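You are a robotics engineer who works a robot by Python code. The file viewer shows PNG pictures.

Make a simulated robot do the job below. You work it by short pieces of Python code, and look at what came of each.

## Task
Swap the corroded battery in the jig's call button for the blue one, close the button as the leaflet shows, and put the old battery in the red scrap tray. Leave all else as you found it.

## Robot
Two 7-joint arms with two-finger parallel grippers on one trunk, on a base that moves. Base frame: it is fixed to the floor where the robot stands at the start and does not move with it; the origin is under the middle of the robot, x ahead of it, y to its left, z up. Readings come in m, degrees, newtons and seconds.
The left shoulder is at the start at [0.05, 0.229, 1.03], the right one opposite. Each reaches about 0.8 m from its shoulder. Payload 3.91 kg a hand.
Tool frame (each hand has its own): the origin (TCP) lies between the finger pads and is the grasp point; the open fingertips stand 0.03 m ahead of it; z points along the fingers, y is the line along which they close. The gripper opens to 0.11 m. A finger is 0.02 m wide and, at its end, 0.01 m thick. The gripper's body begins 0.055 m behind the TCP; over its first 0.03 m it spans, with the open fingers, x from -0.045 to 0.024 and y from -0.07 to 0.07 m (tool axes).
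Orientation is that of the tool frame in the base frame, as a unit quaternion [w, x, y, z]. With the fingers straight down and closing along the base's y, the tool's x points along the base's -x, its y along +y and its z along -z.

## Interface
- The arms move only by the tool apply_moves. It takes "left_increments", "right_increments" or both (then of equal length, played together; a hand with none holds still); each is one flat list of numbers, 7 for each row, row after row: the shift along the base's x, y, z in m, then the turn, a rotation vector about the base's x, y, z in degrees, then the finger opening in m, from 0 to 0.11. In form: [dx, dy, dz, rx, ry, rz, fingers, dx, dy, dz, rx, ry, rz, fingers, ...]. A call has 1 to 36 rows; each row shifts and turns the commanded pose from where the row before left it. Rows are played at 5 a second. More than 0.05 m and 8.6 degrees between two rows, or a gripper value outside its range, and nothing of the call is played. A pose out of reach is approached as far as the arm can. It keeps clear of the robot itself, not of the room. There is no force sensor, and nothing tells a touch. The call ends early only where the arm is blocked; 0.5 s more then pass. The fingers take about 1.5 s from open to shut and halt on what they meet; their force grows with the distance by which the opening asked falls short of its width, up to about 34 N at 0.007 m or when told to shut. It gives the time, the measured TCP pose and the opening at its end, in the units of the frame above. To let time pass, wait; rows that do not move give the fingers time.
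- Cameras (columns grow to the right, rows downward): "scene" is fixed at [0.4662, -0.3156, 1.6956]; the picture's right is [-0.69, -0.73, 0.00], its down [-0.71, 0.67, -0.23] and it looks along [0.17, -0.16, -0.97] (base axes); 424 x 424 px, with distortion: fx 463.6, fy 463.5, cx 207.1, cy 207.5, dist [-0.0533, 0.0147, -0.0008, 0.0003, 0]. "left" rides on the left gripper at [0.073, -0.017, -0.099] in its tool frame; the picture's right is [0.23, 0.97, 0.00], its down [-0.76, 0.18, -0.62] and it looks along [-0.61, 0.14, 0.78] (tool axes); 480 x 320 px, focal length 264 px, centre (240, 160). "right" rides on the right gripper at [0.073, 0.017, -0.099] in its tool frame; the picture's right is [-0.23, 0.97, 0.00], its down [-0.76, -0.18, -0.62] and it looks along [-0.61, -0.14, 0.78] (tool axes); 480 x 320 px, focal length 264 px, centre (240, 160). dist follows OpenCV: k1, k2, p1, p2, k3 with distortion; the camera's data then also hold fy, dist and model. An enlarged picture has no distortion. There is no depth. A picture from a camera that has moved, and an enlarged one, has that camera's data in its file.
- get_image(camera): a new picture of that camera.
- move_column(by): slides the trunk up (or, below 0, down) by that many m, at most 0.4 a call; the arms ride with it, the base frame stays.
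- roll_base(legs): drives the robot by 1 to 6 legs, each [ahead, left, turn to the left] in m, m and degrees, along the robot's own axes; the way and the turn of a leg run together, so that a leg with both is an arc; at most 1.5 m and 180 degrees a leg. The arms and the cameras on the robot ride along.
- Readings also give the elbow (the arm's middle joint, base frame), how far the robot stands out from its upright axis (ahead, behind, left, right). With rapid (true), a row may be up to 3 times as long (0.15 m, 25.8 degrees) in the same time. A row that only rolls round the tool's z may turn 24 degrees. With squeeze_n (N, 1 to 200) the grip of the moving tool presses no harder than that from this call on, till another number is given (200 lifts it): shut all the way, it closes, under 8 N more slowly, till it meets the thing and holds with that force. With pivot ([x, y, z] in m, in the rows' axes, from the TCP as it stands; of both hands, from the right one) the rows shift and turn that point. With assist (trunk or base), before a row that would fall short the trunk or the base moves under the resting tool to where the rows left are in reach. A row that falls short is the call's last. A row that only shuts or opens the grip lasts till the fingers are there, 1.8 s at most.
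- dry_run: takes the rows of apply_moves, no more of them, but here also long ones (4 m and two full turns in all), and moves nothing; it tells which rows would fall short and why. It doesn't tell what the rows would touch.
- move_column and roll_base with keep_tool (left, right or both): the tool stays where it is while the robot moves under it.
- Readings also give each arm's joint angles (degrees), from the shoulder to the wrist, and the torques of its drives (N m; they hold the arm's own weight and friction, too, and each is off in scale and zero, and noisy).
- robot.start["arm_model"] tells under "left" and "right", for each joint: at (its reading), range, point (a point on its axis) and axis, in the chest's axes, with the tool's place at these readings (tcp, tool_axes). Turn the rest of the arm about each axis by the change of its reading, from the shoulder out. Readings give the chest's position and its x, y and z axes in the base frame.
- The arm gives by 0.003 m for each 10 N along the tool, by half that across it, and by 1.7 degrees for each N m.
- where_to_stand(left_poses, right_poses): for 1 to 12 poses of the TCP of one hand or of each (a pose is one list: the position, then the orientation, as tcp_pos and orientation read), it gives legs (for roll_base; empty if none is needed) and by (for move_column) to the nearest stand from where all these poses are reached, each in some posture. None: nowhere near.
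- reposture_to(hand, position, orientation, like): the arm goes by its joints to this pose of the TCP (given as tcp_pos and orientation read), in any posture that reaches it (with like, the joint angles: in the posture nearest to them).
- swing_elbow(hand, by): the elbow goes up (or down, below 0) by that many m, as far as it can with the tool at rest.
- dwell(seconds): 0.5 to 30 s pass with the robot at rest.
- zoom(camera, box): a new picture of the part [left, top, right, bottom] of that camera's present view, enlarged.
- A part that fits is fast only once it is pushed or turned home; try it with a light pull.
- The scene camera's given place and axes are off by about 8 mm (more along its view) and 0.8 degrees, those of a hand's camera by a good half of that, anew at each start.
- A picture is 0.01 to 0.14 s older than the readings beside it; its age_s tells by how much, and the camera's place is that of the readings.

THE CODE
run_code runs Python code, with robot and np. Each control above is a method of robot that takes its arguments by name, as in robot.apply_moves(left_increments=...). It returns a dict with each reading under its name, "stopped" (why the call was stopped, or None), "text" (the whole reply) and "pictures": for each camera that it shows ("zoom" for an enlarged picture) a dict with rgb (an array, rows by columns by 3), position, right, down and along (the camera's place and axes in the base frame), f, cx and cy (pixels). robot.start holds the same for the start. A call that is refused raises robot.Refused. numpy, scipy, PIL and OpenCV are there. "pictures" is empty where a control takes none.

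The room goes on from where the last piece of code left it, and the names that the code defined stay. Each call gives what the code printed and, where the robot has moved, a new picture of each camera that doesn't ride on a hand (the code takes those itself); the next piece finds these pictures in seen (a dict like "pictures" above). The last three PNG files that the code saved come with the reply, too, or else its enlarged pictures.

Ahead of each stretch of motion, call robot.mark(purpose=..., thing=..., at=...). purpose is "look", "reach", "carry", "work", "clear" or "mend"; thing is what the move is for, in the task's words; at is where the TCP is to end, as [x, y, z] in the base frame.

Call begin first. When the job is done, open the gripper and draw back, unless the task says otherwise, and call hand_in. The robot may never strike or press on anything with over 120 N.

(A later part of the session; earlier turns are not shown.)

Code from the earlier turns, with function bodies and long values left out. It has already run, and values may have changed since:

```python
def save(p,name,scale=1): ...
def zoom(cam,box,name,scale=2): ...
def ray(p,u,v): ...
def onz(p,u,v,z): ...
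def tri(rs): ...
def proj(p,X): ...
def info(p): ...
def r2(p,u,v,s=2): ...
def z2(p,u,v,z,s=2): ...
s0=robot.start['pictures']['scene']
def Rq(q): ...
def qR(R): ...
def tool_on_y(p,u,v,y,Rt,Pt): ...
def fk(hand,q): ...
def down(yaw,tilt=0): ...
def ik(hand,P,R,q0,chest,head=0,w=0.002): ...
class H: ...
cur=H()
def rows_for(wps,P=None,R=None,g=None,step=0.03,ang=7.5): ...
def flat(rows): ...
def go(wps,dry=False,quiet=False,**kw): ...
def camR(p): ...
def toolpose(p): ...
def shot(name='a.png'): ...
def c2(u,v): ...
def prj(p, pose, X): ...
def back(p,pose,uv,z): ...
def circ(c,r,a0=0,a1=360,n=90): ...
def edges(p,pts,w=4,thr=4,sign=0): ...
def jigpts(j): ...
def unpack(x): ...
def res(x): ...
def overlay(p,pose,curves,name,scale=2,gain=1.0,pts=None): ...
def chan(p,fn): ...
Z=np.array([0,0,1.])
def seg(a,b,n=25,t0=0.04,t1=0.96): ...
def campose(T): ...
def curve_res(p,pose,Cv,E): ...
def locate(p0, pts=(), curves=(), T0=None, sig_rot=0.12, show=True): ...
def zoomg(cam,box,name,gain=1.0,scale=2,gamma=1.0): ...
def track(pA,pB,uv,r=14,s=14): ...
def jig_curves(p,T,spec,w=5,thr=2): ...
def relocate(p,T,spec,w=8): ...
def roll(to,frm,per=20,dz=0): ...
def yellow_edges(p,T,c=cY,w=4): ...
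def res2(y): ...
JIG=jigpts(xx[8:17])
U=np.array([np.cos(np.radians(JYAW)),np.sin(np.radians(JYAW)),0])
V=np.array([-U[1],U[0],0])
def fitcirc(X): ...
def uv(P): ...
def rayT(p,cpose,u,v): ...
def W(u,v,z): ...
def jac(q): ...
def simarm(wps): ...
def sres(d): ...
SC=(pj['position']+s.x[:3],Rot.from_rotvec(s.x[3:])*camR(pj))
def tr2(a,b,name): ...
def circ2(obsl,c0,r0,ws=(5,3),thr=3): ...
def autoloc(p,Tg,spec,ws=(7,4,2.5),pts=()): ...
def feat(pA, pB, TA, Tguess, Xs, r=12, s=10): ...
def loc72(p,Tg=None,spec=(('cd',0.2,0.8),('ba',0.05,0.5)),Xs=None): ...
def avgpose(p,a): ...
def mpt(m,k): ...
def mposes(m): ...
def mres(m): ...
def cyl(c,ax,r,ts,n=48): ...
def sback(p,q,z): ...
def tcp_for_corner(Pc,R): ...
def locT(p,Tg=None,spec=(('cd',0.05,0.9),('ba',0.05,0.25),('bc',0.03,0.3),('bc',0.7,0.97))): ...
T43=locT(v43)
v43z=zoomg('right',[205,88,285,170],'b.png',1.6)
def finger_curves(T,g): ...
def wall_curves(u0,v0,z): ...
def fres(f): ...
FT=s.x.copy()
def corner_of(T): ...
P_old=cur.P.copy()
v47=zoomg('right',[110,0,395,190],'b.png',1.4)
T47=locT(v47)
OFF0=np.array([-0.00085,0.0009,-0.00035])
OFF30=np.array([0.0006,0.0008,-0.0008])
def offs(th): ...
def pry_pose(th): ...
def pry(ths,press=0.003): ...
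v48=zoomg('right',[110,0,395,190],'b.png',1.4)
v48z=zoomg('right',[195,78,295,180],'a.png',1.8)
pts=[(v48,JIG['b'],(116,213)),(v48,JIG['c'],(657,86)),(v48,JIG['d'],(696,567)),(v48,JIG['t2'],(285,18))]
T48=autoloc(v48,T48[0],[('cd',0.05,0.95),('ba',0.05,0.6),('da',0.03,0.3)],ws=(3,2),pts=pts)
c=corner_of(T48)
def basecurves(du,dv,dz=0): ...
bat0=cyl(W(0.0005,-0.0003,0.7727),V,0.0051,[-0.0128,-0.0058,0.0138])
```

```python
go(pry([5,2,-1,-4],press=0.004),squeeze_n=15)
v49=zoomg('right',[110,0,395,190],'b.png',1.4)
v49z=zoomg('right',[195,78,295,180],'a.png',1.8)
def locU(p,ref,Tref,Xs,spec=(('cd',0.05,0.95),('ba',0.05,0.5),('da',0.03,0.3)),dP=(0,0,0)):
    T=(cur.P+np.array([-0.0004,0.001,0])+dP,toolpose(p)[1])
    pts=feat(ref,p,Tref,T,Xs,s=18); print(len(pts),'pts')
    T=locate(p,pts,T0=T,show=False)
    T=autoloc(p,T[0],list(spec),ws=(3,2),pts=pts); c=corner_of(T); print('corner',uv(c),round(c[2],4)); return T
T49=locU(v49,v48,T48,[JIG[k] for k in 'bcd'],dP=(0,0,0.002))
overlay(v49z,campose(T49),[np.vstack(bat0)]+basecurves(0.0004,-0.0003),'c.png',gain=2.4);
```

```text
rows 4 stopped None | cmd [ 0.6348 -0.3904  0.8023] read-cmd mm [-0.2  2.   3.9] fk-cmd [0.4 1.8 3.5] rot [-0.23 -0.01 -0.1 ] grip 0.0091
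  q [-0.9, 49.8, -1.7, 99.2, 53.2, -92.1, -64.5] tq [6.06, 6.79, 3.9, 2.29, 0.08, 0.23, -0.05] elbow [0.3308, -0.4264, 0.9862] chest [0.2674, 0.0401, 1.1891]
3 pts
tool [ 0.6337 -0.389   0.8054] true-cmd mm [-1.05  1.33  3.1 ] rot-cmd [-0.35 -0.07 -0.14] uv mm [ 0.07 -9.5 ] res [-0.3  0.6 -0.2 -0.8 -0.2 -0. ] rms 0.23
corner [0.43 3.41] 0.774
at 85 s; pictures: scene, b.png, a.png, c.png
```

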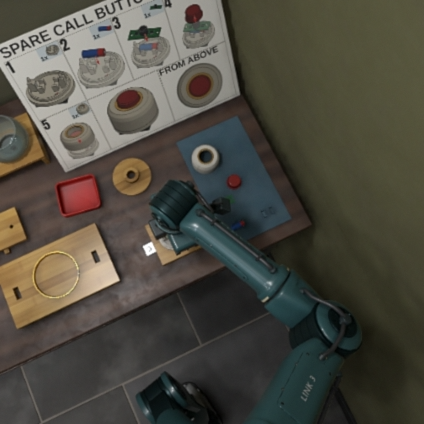

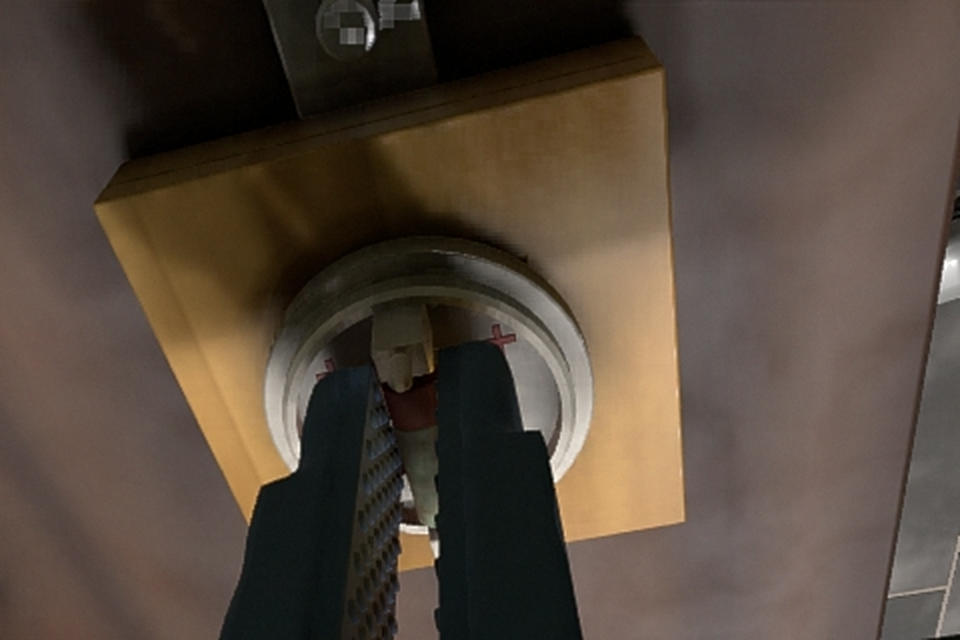

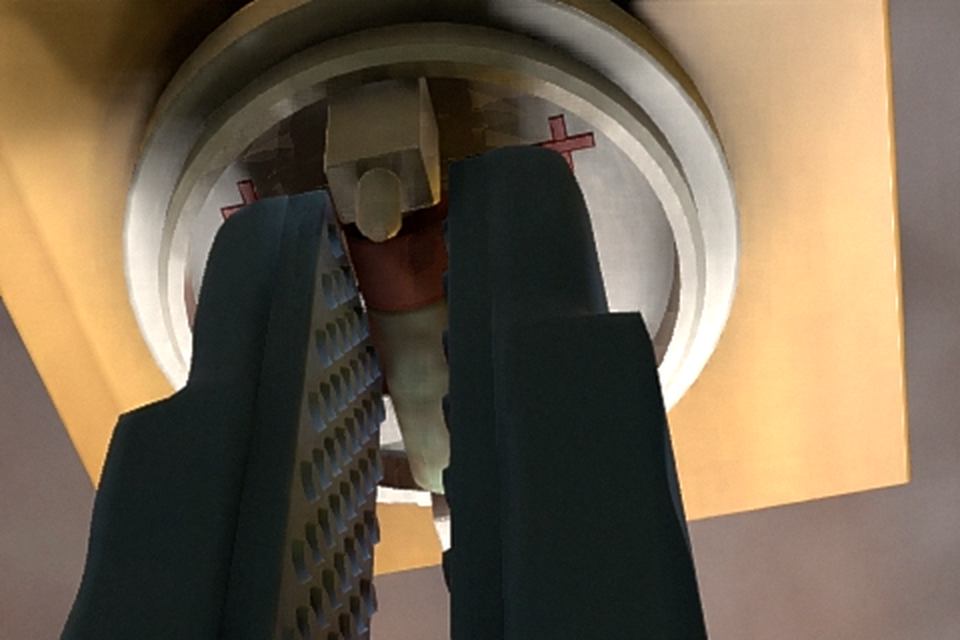

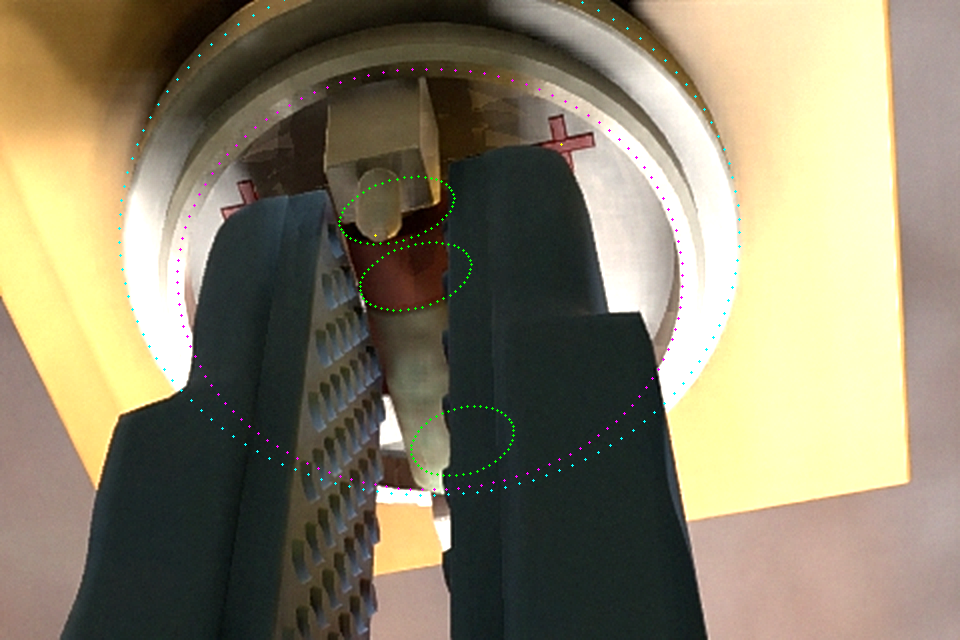

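```python
go([dict(P=cur.P+0.008*Z,n=3)])
v50=zoomg('right',[110,0,395,190],'b.png',1.4)
v50z=zoomg('right',[195,78,295,180],'a.png',1.8)
T50=locU(v50,v49,T49,[JIG[k] for k in 'bcd'])
overlay(v50z,campose(T50),[np.vstack(bat0)]+basecurves(0.0004,-0.0003),'c.png',gain=2.4);
```

```text
rows 3 stopped None | cmd [ 0.6348 -0.3904  0.8103] read-cmd mm [-1.2  0.9  0.3] fk-cmd [-0.6  1.2  0.9] rot [-0.07 -0.03 -0.1 ] grip 0.009
  q [-1.2, 50.3, -1.1, 100.1, 53.8, -92.6, -64.2] tq [8.75, 8.23, 5.74, 3.89, 0.04, -0.12, -0.02] elbow [0.3293, -0.4277, 0.9921] chest [0.2675, 0.0393, 1.1891]
3 pts
tool [ 0.6333 -0.389   0.8107] true-cmd mm [-1.46  1.4   0.42] rot-cmd [-0.3  -0.13 -0.14] uv mm [-0.34 -9.56] res [ 0.1  0.2 -0.5 -0.9  0.2  0.1] rms 0.24
corner [0.05 3.38] 0.7793
at 86 s; pictures: scene, b.png, a.png, c.png
```

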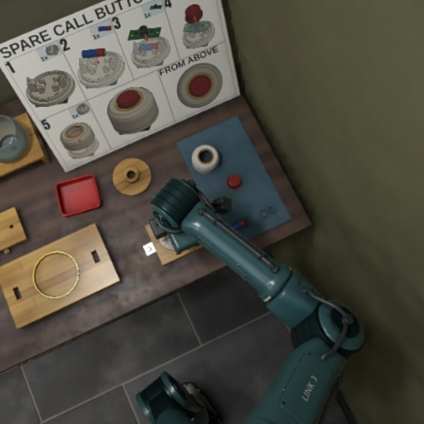

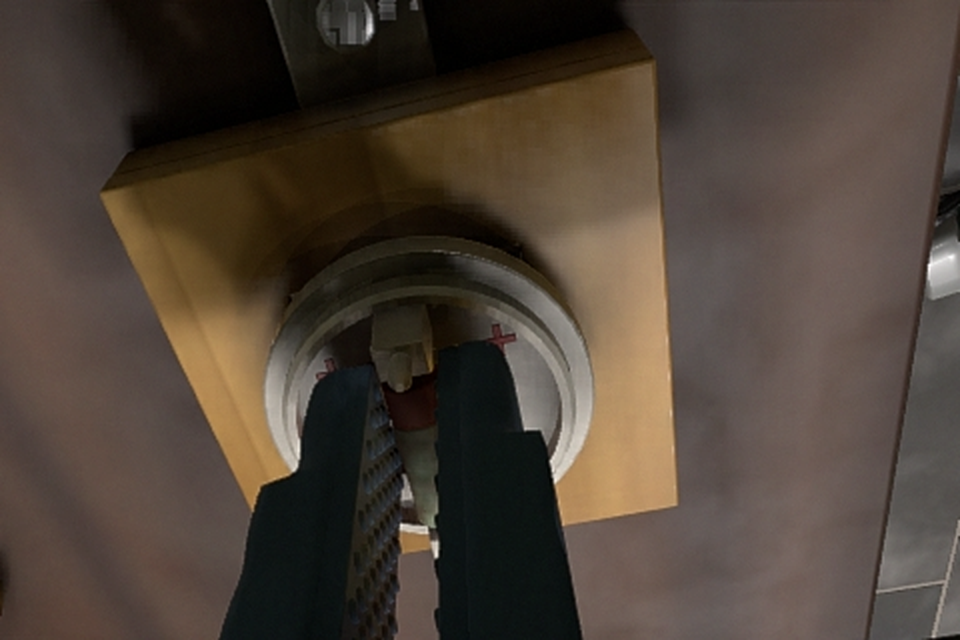

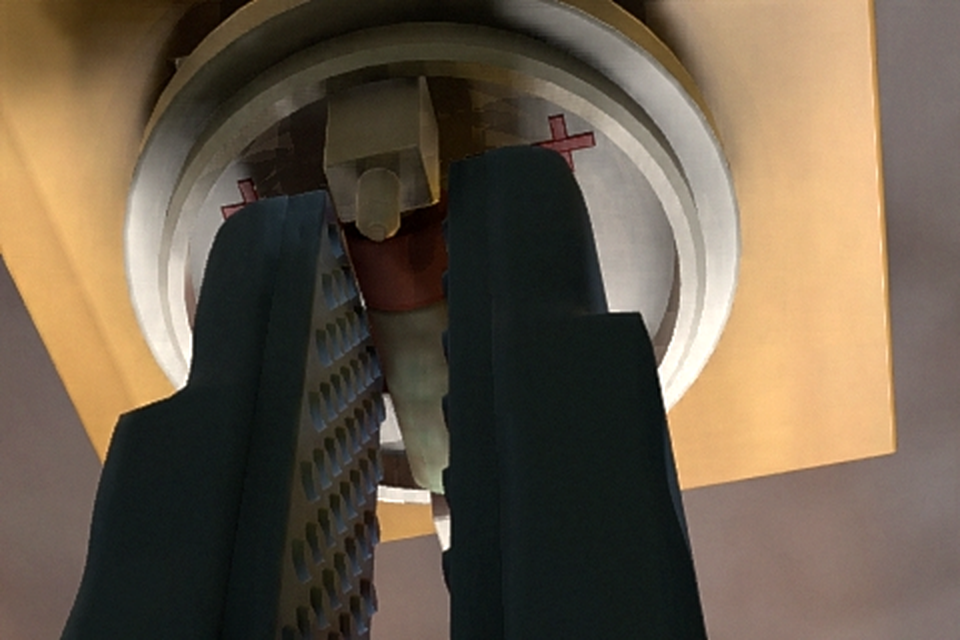

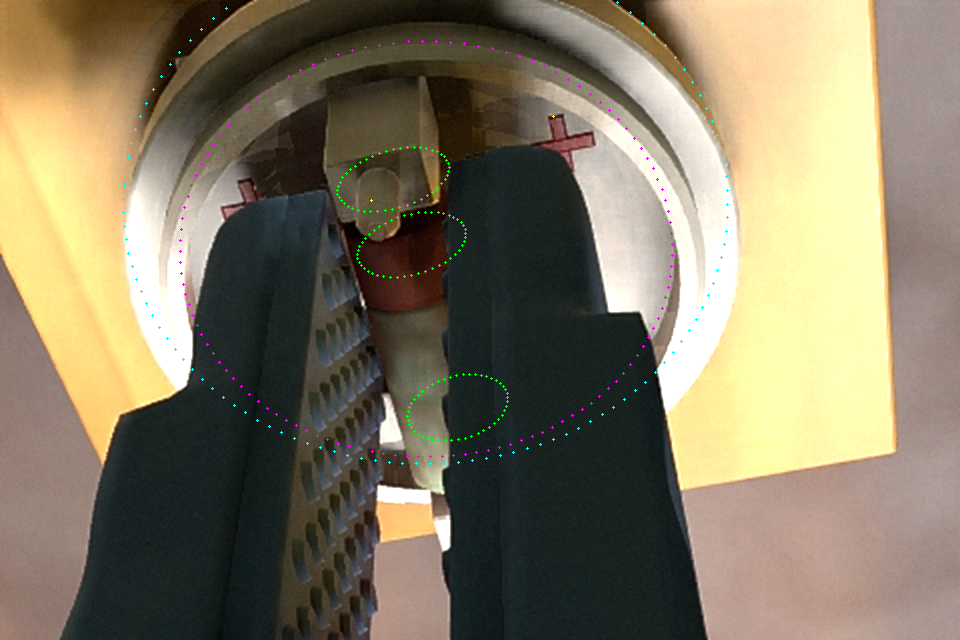

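```python
go([dict(P=cur.P-0.0055*Z+0.0002*U,n=3),dict(g=0.016,n=1)])
v51=zoomg('right',[110,0,395,190],'b.png',1.4)
v51z=zoomg('right',[195,78,295,180],'a.png',1.8)
T51=locU(v51,v49,T49,[JIG[k] for k in 'bcd'])
overlay(v51z,campose(T51),[np.vstack(bat0)]+basecurves(0.0004,-0.0003),'c.png',gain=2.4);
```

```text
rows 4 stopped None | cmd [ 0.635  -0.3904  0.8048] read-cmd mm [-0.6  2.1 -0.5] fk-cmd [-0.6  2.3  0.9] rot [-0.16 -0.1  -0.1 ] grip 0.016
  q [-1.2, 49.9, -1.6, 99.5, 53.4, -91.9, -64.3] tq [6.31, 7.92, 4.61, 3.42, 0.04, -0.18, -0.04] elbow [0.3292, -0.4263, 0.9893] chest [0.2675, 0.0394, 1.1892]
3 pts
tool [ 0.6337 -0.3884  0.8056] true-cmd mm [-1.27  2.04  0.86] rot-cmd [-0.26 -0.24 -0.16] uv mm [-0.16 -8.89] res [-0.4 -0.  -0.3 -0.5  0.2  0.2] rms 0.22
corner [0.28 4.09] 0.7743
at 87 s; pictures: scene, b.png, a.png, c.png
```

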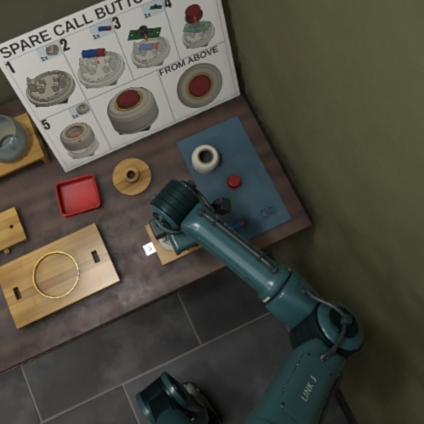

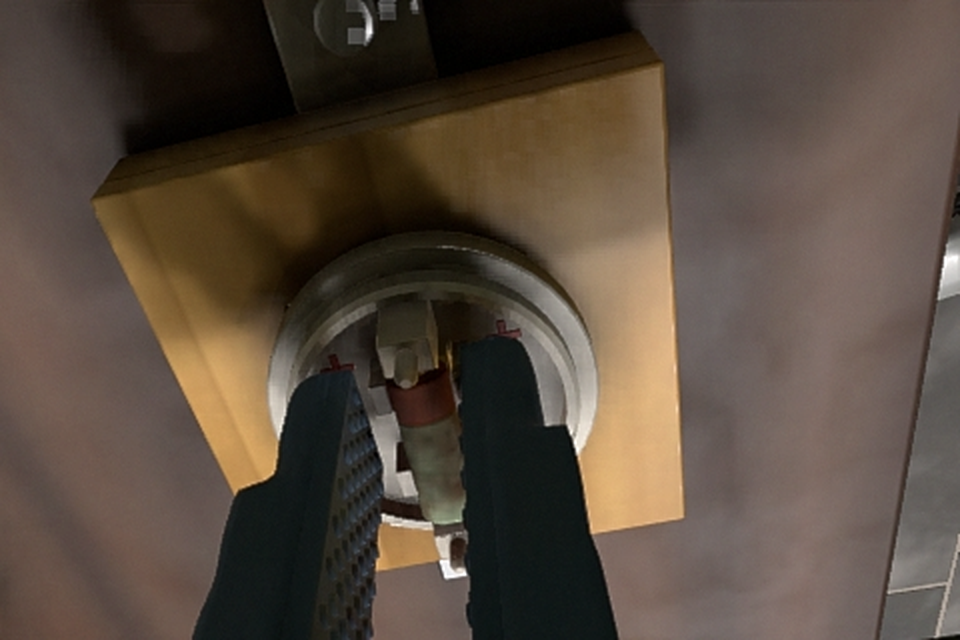

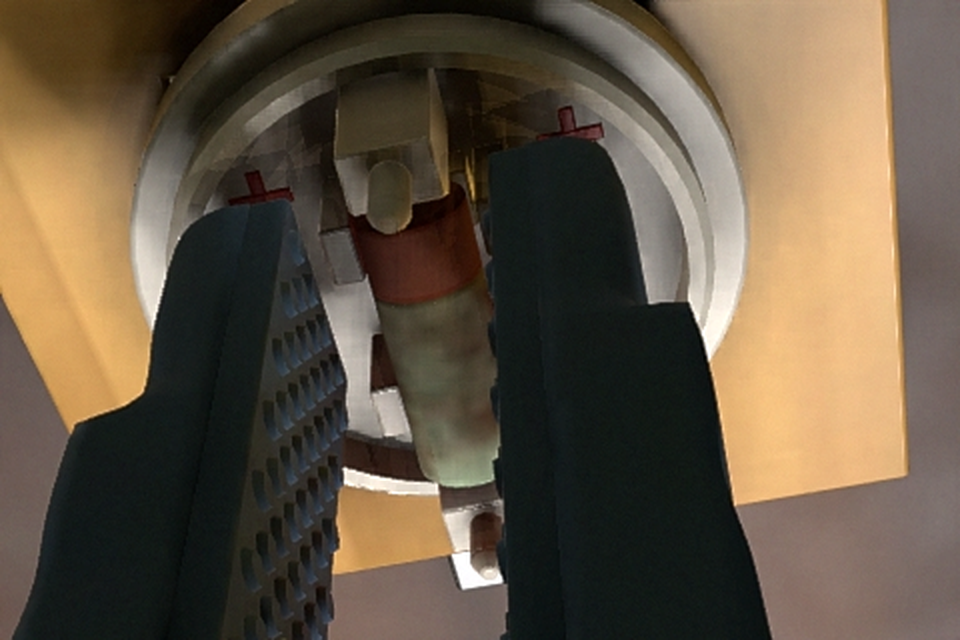

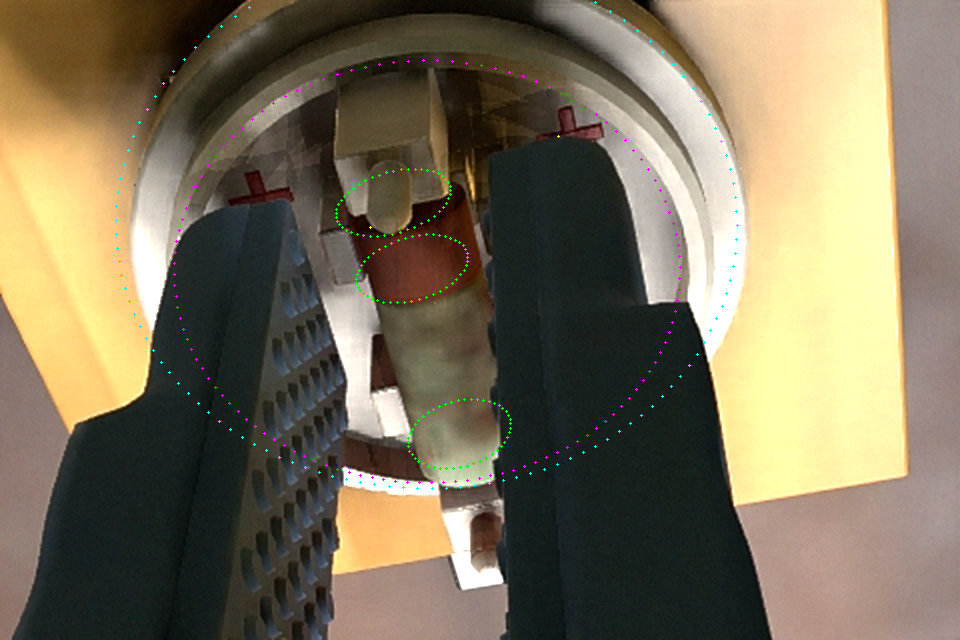

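```python
def tool_for_corner(Pc,R): return np.array(Pc)-R.apply(FT[:3]-[FT[3],0,0])
R0=down(72.6,0); Pg=tool_for_corner(W(-0.0005,0.0115,0.7733),R0); OFFn=np.array([-0.0010,0.0012,0.0002])
go([dict(P=(cur.P+Pg-OFFn)/2+0.0015*Z,R=down(72.6,-2),n=1),dict(P=Pg-OFFn+0.0004*Z,R=R0,n=1),dict(P=Pg-OFFn,n=1)])
v52=zoomg('right',[110,0,395,190],'b.png',1.4)
T52=locU(v52,v49,T49,[JIG[k] for k in 'bcd'])
v52z=zoomg('right',[195,58,295,170],'a.png',1.8)
```

```text
rows 3 stopped None | cmd [ 0.637  -0.3803  0.8053] read-cmd mm [ 0.1  0.8 -0.1] fk-cmd [0.5 0.6 0.9] rot [ 0.25  0.04 -0.17] grip 0.0162
  q [1.6, 49.4, -5.5, 100.6, 49.7, -94.3, -61.2] tq [8.67, 7.33, 5.41, 3.73, -0.06, -0.02, -0.04] elbow [0.3416, -0.4219, 0.9864] chest [0.2674, 0.0392, 1.1891]
2 pts
tool [ 0.6366 -0.3796  0.8058] true-cmd mm [-0.42  0.74  0.5 ] rot-cmd [ 0.1   0.01 -0.13] uv mm [-0.06  0.38] res [-0.2 -0.8  0.3 -0. ] rms 0.34
corner [ 0.2 11.3] 0.7736
at 88 s; pictures: scene, b.png, a.png
```

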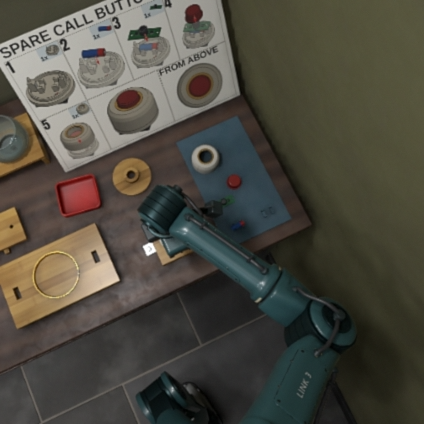

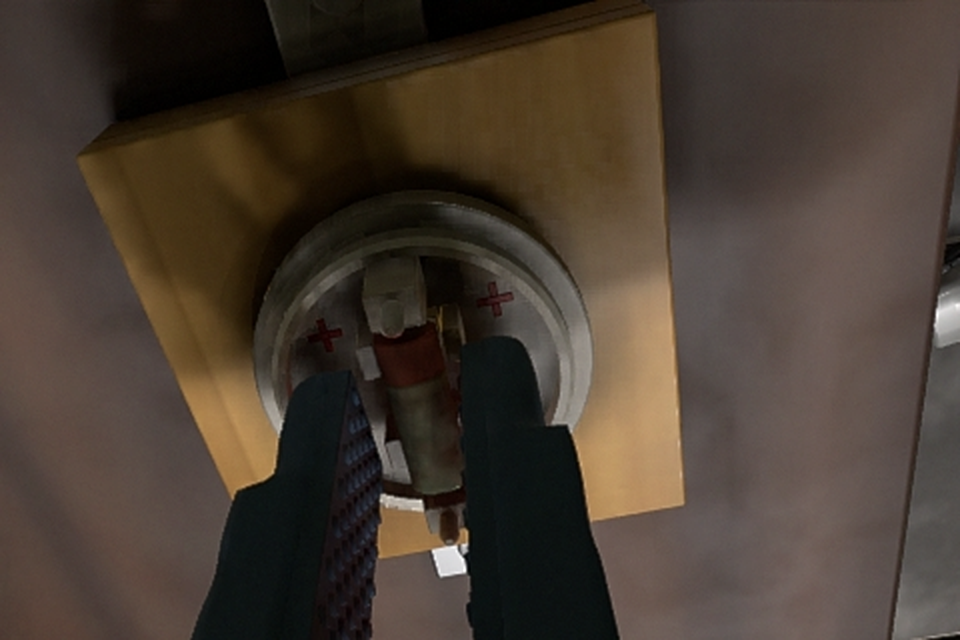

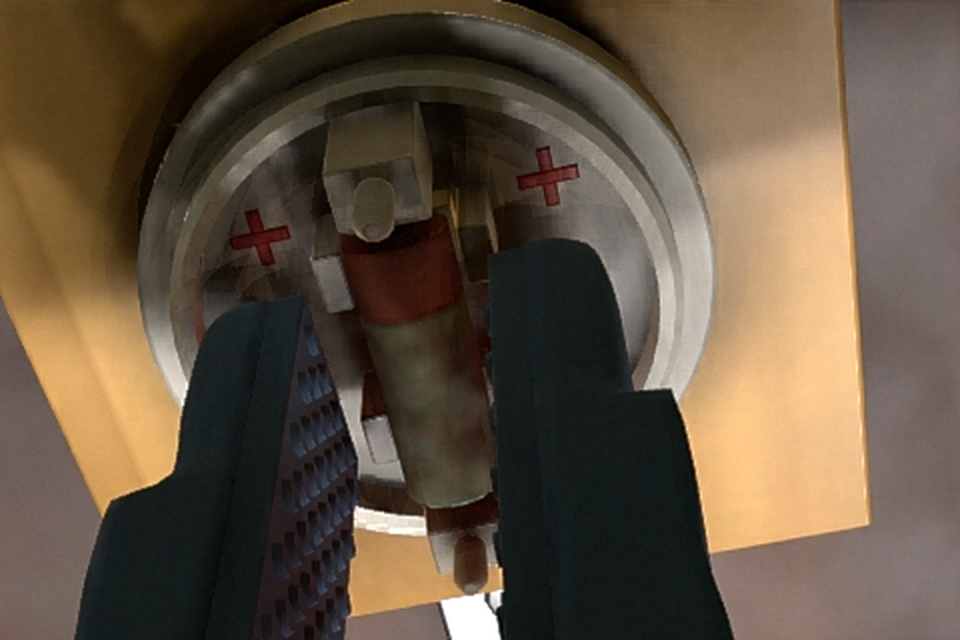

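```python
go([dict(P=cur.P-0.0003*U-0.0003*Z,g=0.0125),dict(g=0.0)],squeeze_n=18)
Pp=cur.P.copy(); Tp=T52[0]-0.0003*U-0.0006*Z; Fc=W(0,-0.0085,0.773); off2=Tp-Pp
def pry2(ths,press=0.004):
    out=[]
    for t in ths:
        R1=down(72.6,t); P=Fc+(R1*R0.inv()).apply(Tp-Fc)
        out.append(dict(P=P-off2-(offs(t)-offs(0))-press*Z,R=R1,n=1))
    return out
go(pry2([0,-3,-6,-9,-12,-15]))
v53=zoomg('right',[110,0,395,190],'b.png',1.4)
v53z=zoomg('right',[195,58,295,170],'a.png',1.8)
```

```text
rows 2 stopped None | cmd [ 0.6368 -0.3802  0.805 ] read-cmd mm [0.2 1.  0.1] fk-cmd [0.3 0.8 0.8] rot [-0.12 -0.23 -0.17] grip 0.009
  q [1.2, 49.4, -5.4, 101.0, 49.3, -94.0, -60.9] tq [7.8, 7.92, 5.44, 4.13, -0.09, -0.09, -0.04] elbow [0.3384, -0.4229, 0.9833] chest [0.2675, 0.0393, 1.1891]
rows 6 stopped None | cmd [ 0.6349 -0.3885  0.802 ] read-cmd mm [-0.1  1.8  5. ] fk-cmd [-0.   2.3  4.8] rot [-0.26 -0.32  0.21] grip 0.009
  q [-4.3, 49.0, 4.8, 96.1, 63.3, -88.2, -71.5] tq [5.22, 6.72, 3.31, 1.23, -0.68, 0.17, -0.06] elbow [0.3202, -0.424, 0.9871] chest [0.2663, 0.0411, 1.1884]
at 91 s; pictures: scene, b.png, a.png
```

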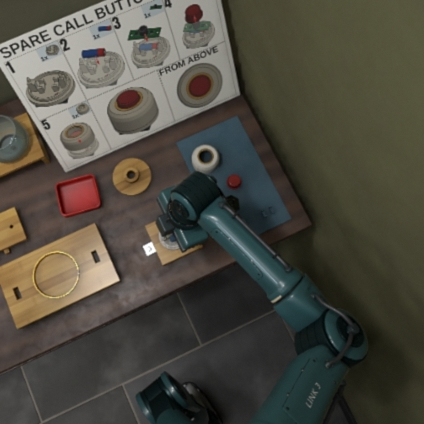

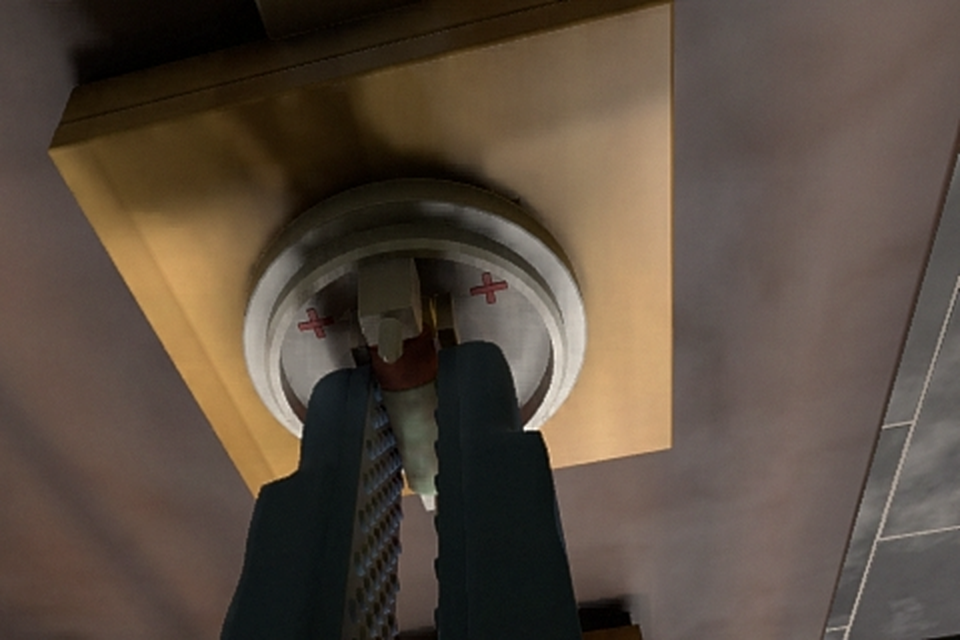

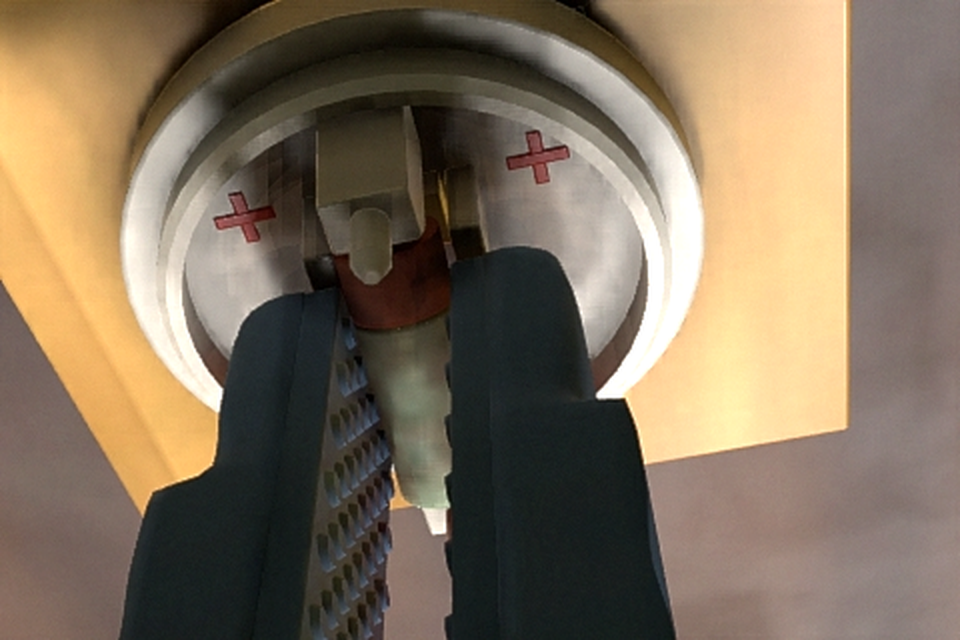

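```python
pts=[(v53,JIG['b'],(48,152)),(v53,JIG['d'],(672,447)),(v53,JIG['c'],(675,2))]
T53=locate(v53,pts); c=corner_of(T53); print(uv(c),c[2])
overlay(v53z,campose(T53),[np.vstack(bat0)]+basecurves(0.0004,-0.0003),'c.png',gain=2.4);
go(pry2([-18,-21,-24],press=0.003))
v54z=zoomg('right',[195,58,295,170],'b.png',1.8)
go([dict(P=cur.P+0.0075*Z+0.0005*V,n=3)])
v55=robot.zoom(camera='right',box=[110,0,395,190])['pictures']['zoom']
v55z=zoomg('right',[195,58,295,170],'a.png',1.8)
```

```text
tool [ 0.6345 -0.3878  0.8062] true-cmd mm [-0.41  0.74  4.28] rot-cmd [-0.25 -0.33  0.26] uv mm [ 0.41 -8.08] res [ 0.6  0.3 -0.1  1.7 -0.4 -1.2] rms 0.66
[ 0.72 10.67] 0.777919492354375
rows 3 stopped None | cmd [ 0.6338 -0.3935  0.8024] read-cmd mm [-0.4  1.8  4.2] fk-cmd [-0.4  2.3  4.4] rot [-0.07 -0.57  0.15] grip 0.009
  q [-6.1, 47.7, 9.8, 91.6, 71.5, -87.0, -78.7] tq [3.84, 7.44, 3.67, 0.75, -0.97, 0.08, -0.08] elbow [0.3123, -0.4228, 0.9812] chest [0.2665, 0.041, 1.1884]
rows 3 stopped None | cmd [ 0.6339 -0.3931  0.8099] read-cmd mm [-0.6  1.2 -0.6] fk-cmd [-1.1  0.8  1.1] rot [-0.26 -0.23 -0.12] grip 0.009
  q [-6.3, 48.0, 10.1, 92.2, 71.5, -87.4, -78.0] tq [7.62, 9.0, 5.31, 4.43, 0.32, -0.06, 0.02] elbow [0.3079, -0.4218, 0.9853] chest [0.2671, 0.0403, 1.1899]
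at 93 s; pictures: scene, c.png, b.png, a.png
```

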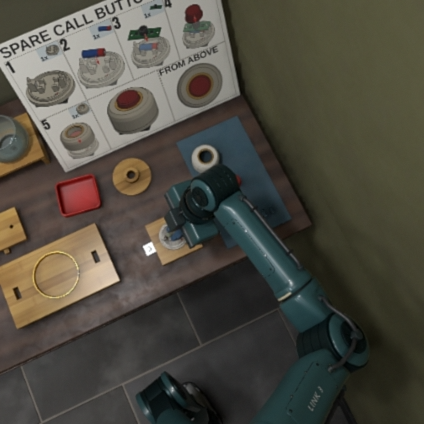

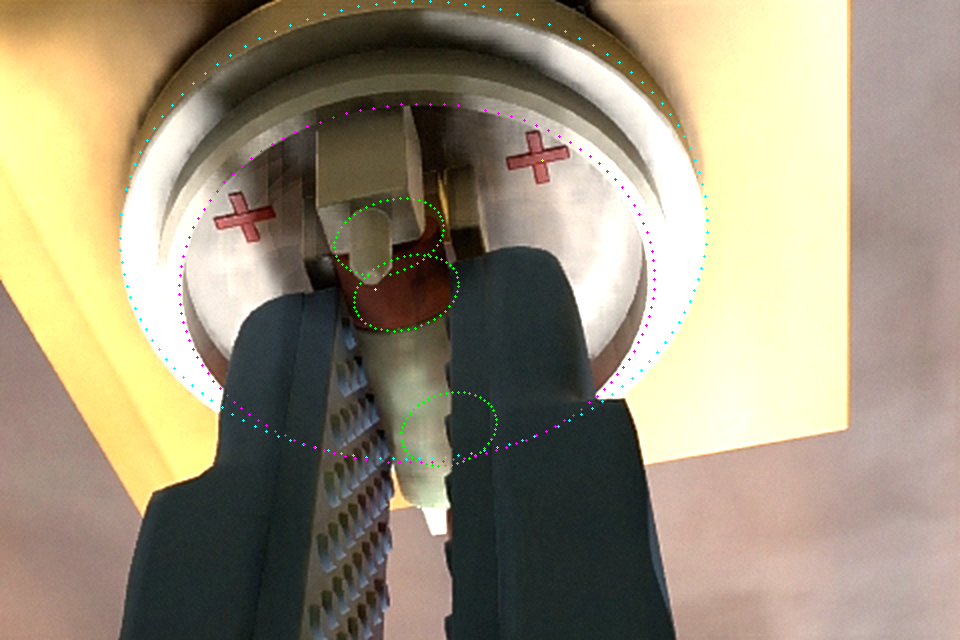

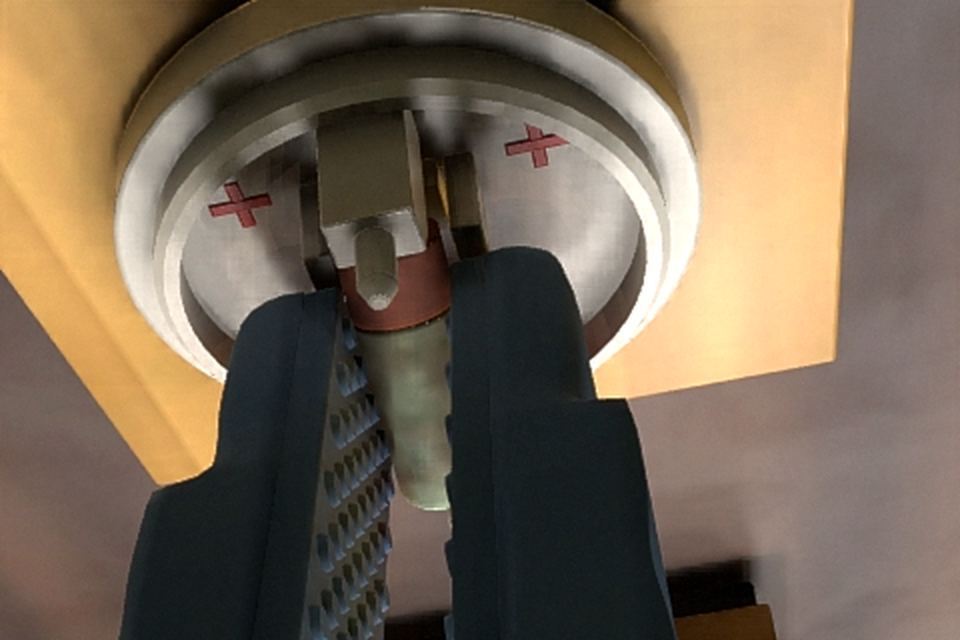

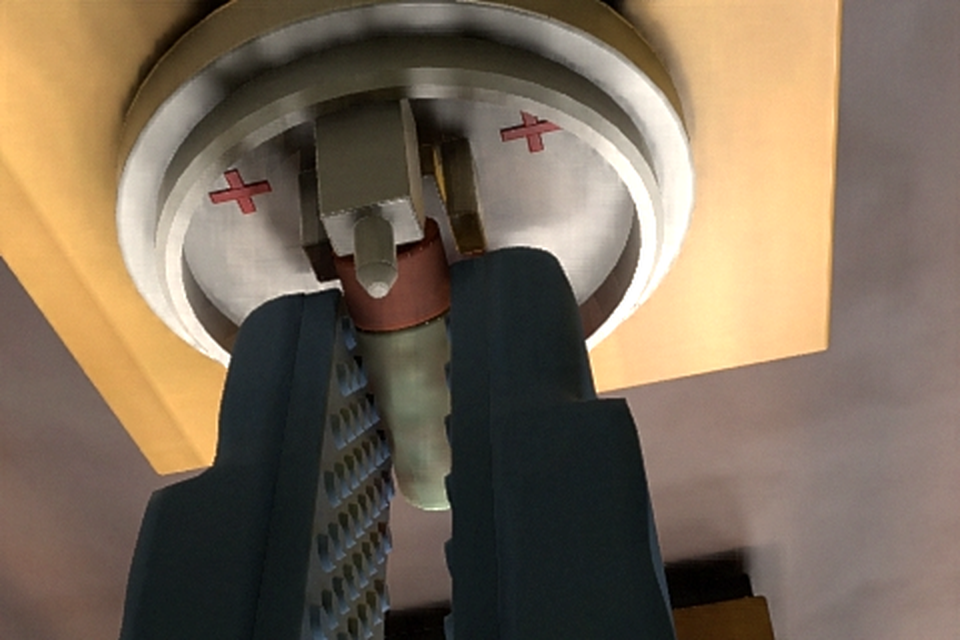

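```python
def sray(u,v):
    o,d=ray(s0,u,v); d=SC[1].apply(camR(s0).inv().apply(d)); return SC[0],d
def on_plane(r,n,c): o,d=r; return o+d*((c-o@n)/(d@n))
bl=on_plane(sray(66,171),Z,0.738); br=on_plane(sray(240,96),Z,0.738); print(uv(bl),uv(br))
e=(bl-br)/np.linalg.norm(bl-br)
for q,b_ in [((0,62),bl),((222,0),br)]:
    X=on_plane(sray(*q),e,b_@e); print(uv(X),X[2])
TRP=W(0.160,0.145,0.7785)
wps=[dict(P=cur.P+0.012*Z+0.003*V,n=2),dict(P=W(0.012,0.01,0.845),R=down(72.6,-16),n=2),dict(P=W(0.11,0.105,0.84),R=down(72.6,0)),dict(P=TRP+0.035*Z,R=down(72.6,4),n=2),dict(P=TRP+0.008*Z,n=2),dict(P=TRP,n=2)]
simarm(wps); go(wps,dry=True)
```

```text
[233.36 152.64] [ 229.83 -265.73]
[378.46 151.42] 0.9628485053310035
[ 337.28 -266.64] 0.9387279678405487
[ -6.  49.  10.  93.  72. -89. -77.] [ 0.314 -0.424  0.987] v -0.308 u 0.428
[  1.  51.   3.  98.  66. -93. -67.] [ 0.337 -0.43   0.995] v -0.306 u 0.452
[  36.   36.  -26.   78.   44. -100.  -60.] [ 0.479 -0.365  0.993] v -0.201 u 0.568
[ 48.  25. -33.  54.  37. -93. -64.] [ 0.538 -0.311  1.011] v -0.132 u 0.608
[ 47.  23. -34.  50.  36. -89. -65.] [ 0.539 -0.303  1.007] v -0.124 u 0.606
[ 47.  23. -34.  48.  36. -87. -66.] [ 0.54  -0.301  1.006] v -0.121 u 0.606
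15 every row is in reach
at 93 s; pictures: scene
```

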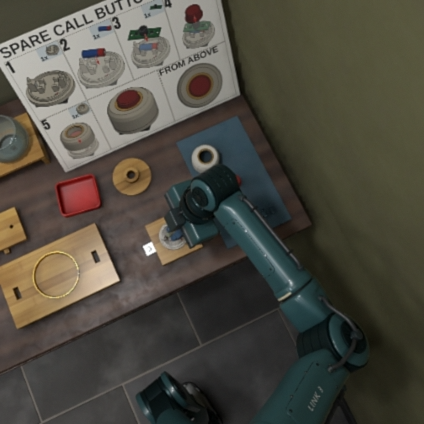

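```python
robot.mark(purpose='carry',thing="corroded battery",at=list(map(float,TRP)))
wps=[dict(P=cur.P+0.012*Z+0.003*V,n=2),dict(P=W(0.012,0.01,0.845),R=down(72.6,-16),n=2),dict(P=W(0.11,0.105,0.84),R=down(72.6,2)),dict(P=TRP+0.035*Z,R=down(72.6,6),n=2),dict(P=TRP+0.008*Z,n=2),dict(P=TRP+0.001*Z,n=2)]
go(wps)
v56=zoomg('right',[110,0,395,190],'a.png',1.4)
sj4=zoomg('scene',[150,208,200,258],'b.png',1.3)
```

```text
rows 15 stopped None | cmd [ 0.8332 -0.2907  0.7795] read-cmd mm [0.  2.5 1.8] fk-cmd [0.3 2.9 2.2] rot [-0.15  0.01  0.13] grip 0.009
  q [48.0, 22.3, -35.2, 48.1, 34.1, -88.6, -64.5] tq [16.49, 2.75, 3.31, 4.99, -0.16, -0.08, -0.04] elbow [0.5398, -0.2976, 1.0047] chest [0.2672, 0.0403, 1.1899]
at 96 s; pictures: scene, a.png, b.png
```

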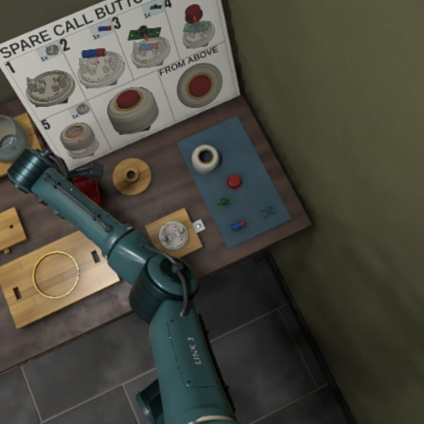

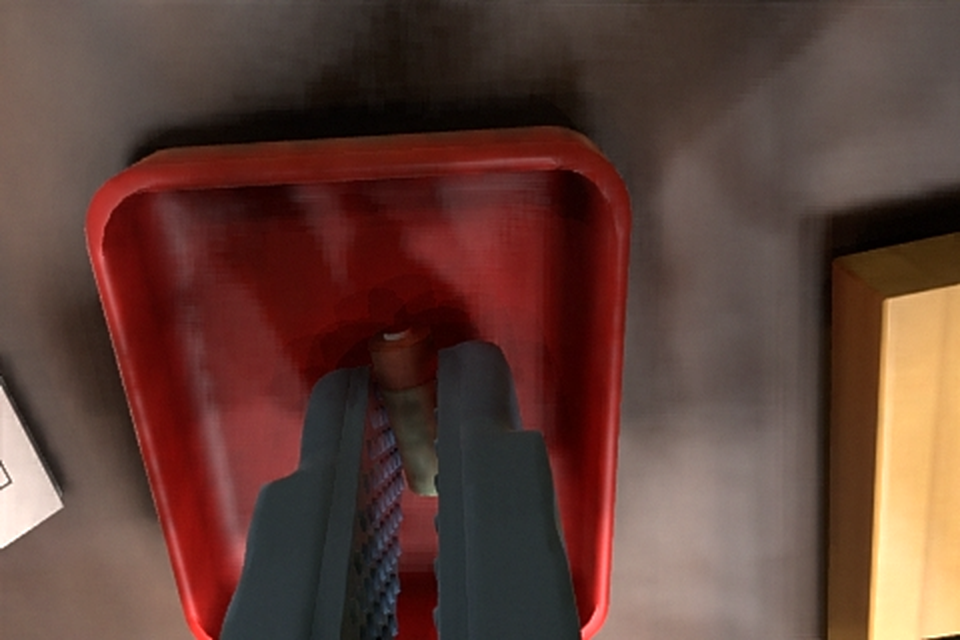

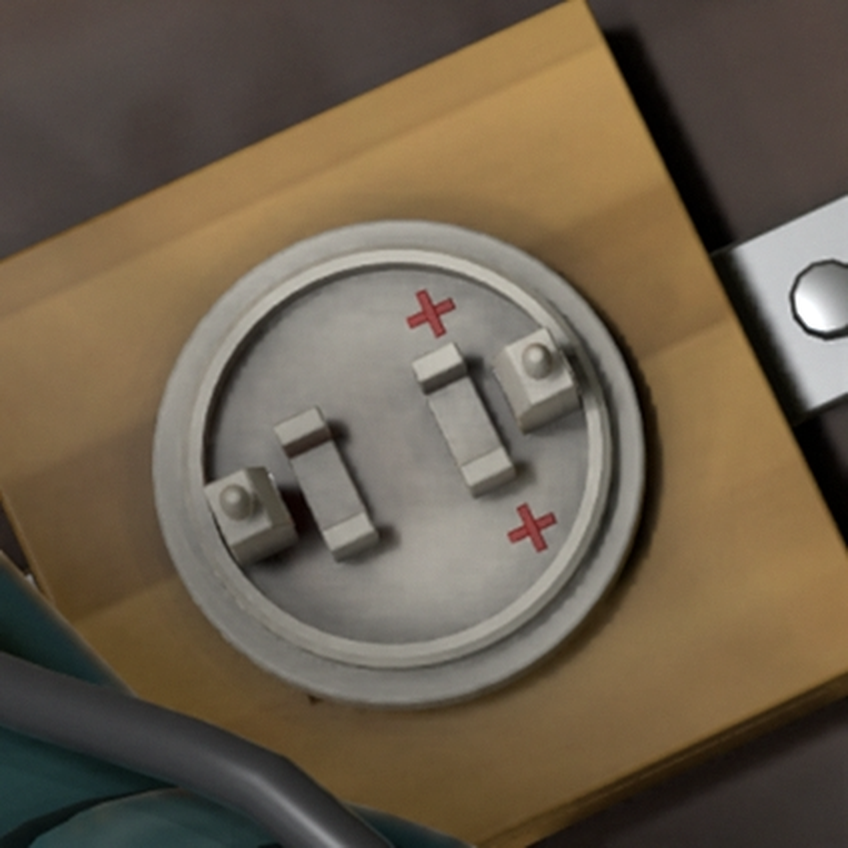

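```python
go([dict(P=cur.P-0.0035*Z,n=1)])
robot.mark(purpose='clear',thing="corroded battery",at=list(map(float,TRP+0.04*Z)))
go([dict(g=0.022,n=1)])
v57=zoomg('right',[110,0,395,190],'c.png',1.4)
R25=down(72.2,25); MB=np.array([-0.0357,-0.1297])
Pnew=tool_for_corner(W(MB[0],MB[1]+0.0023,0.7461),R25)
robot.mark(purpose='reach',thing="blue battery",at=list(map(float,Pnew)))
wps=[dict(P=TRP+0.035*Z,n=2),dict(P=W(0.13,0.10,0.84),R=down(72.5,10)),dict(P=W(-0.01,-0.085,0.835),R=down(72.3,23),step=0.04),dict(P=Pnew+0.032*Z-offs(25),R=R25,n=2),dict(P=Pnew+0.016*Z-offs(25),n=2)]
simarm(wps); d=go(wps,dry=True)
if 'every row' in d['text']:
    go(wps)
    v58=zoomg('right',[110,0,395,190],'a.png',1.6); v58z=zoomg('right',[205,78,285,160],'b.png',1.8); r58=cur.a
```

```text
rows 1 stopped None | cmd [ 0.8332 -0.2907  0.776 ] read-cmd mm [3.4 1.3 2. ] fk-cmd [1.9 1.9 3. ] rot [-0.15  0.01  0.13] grip 0.009
  q [48.4, 21.9, -35.3, 46.6, 34.0, -87.7, -65.0] tq [16.31, 2.08, 2.81, 4.81, -0.22, -0.14, 0.01] elbow [0.5422, -0.2946, 1.0057] chest [0.2669, 0.0404, 1.19]
rows 1 stopped None | cmd [ 0.8332 -0.2907  0.776 ] read-cmd mm [ 1.8  1.8 -1. ] fk-cmd [1.4 1.2 1. ] rot [-0.15  0.01  0.13] grip 0.0221
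  q [48.3, 21.9, -35.3, 46.4, 34.0, -87.5, -65.0] tq [16.74, 1.69, 2.86, 4.93, -0.23, -0.15, 0.01] elbow [0.5422, -0.2946, 1.0057] chest [0.2671, 0.0403, 1.1899]
[ 49.  24. -34.  54.  35. -94. -63.] [ 0.541 -0.308  1.012] v -0.128 u 0.609
[  42.   33.  -33.   70.   36. -102.  -60.] [ 0.506 -0.35   1.005] v -0.179 u 0.589
[  3.  66. -18. 104.  45. -96. -52.] [ 0.339 -0.47   1.061] v -0.344 u 0.467
[-10.  72. -15. 104.  46. -87. -50.] [ 0.316 -0.483  1.09 ] v -0.363 u 0.449
[ -9.  70. -17. 102.  44. -86. -50.] [ 0.316 -0.478  1.077] v -0.359 u 0.447
15 every row is in reach
rows 15 stopped None | cmd [ 0.5641 -0.4875  0.7966] read-cmd mm [-1.5  0.6 -0.4] fk-cmd [-0.9  0.6  1.3] rot [-0.07 -0.15  0.17] grip 0.0221
  q [-10.0, 69.4, -14.9, 102.4, 42.9, -86.4, -50.8] tq [5.84, 8.97, 5.79, 1.87, -0.51, -0.22, 0.0] elbow [0.3137, -0.4792, 1.072] chest [0.2671, 0.0402, 1.1904]
at 101 s; pictures: scene, c.png, a.png, b.png
```

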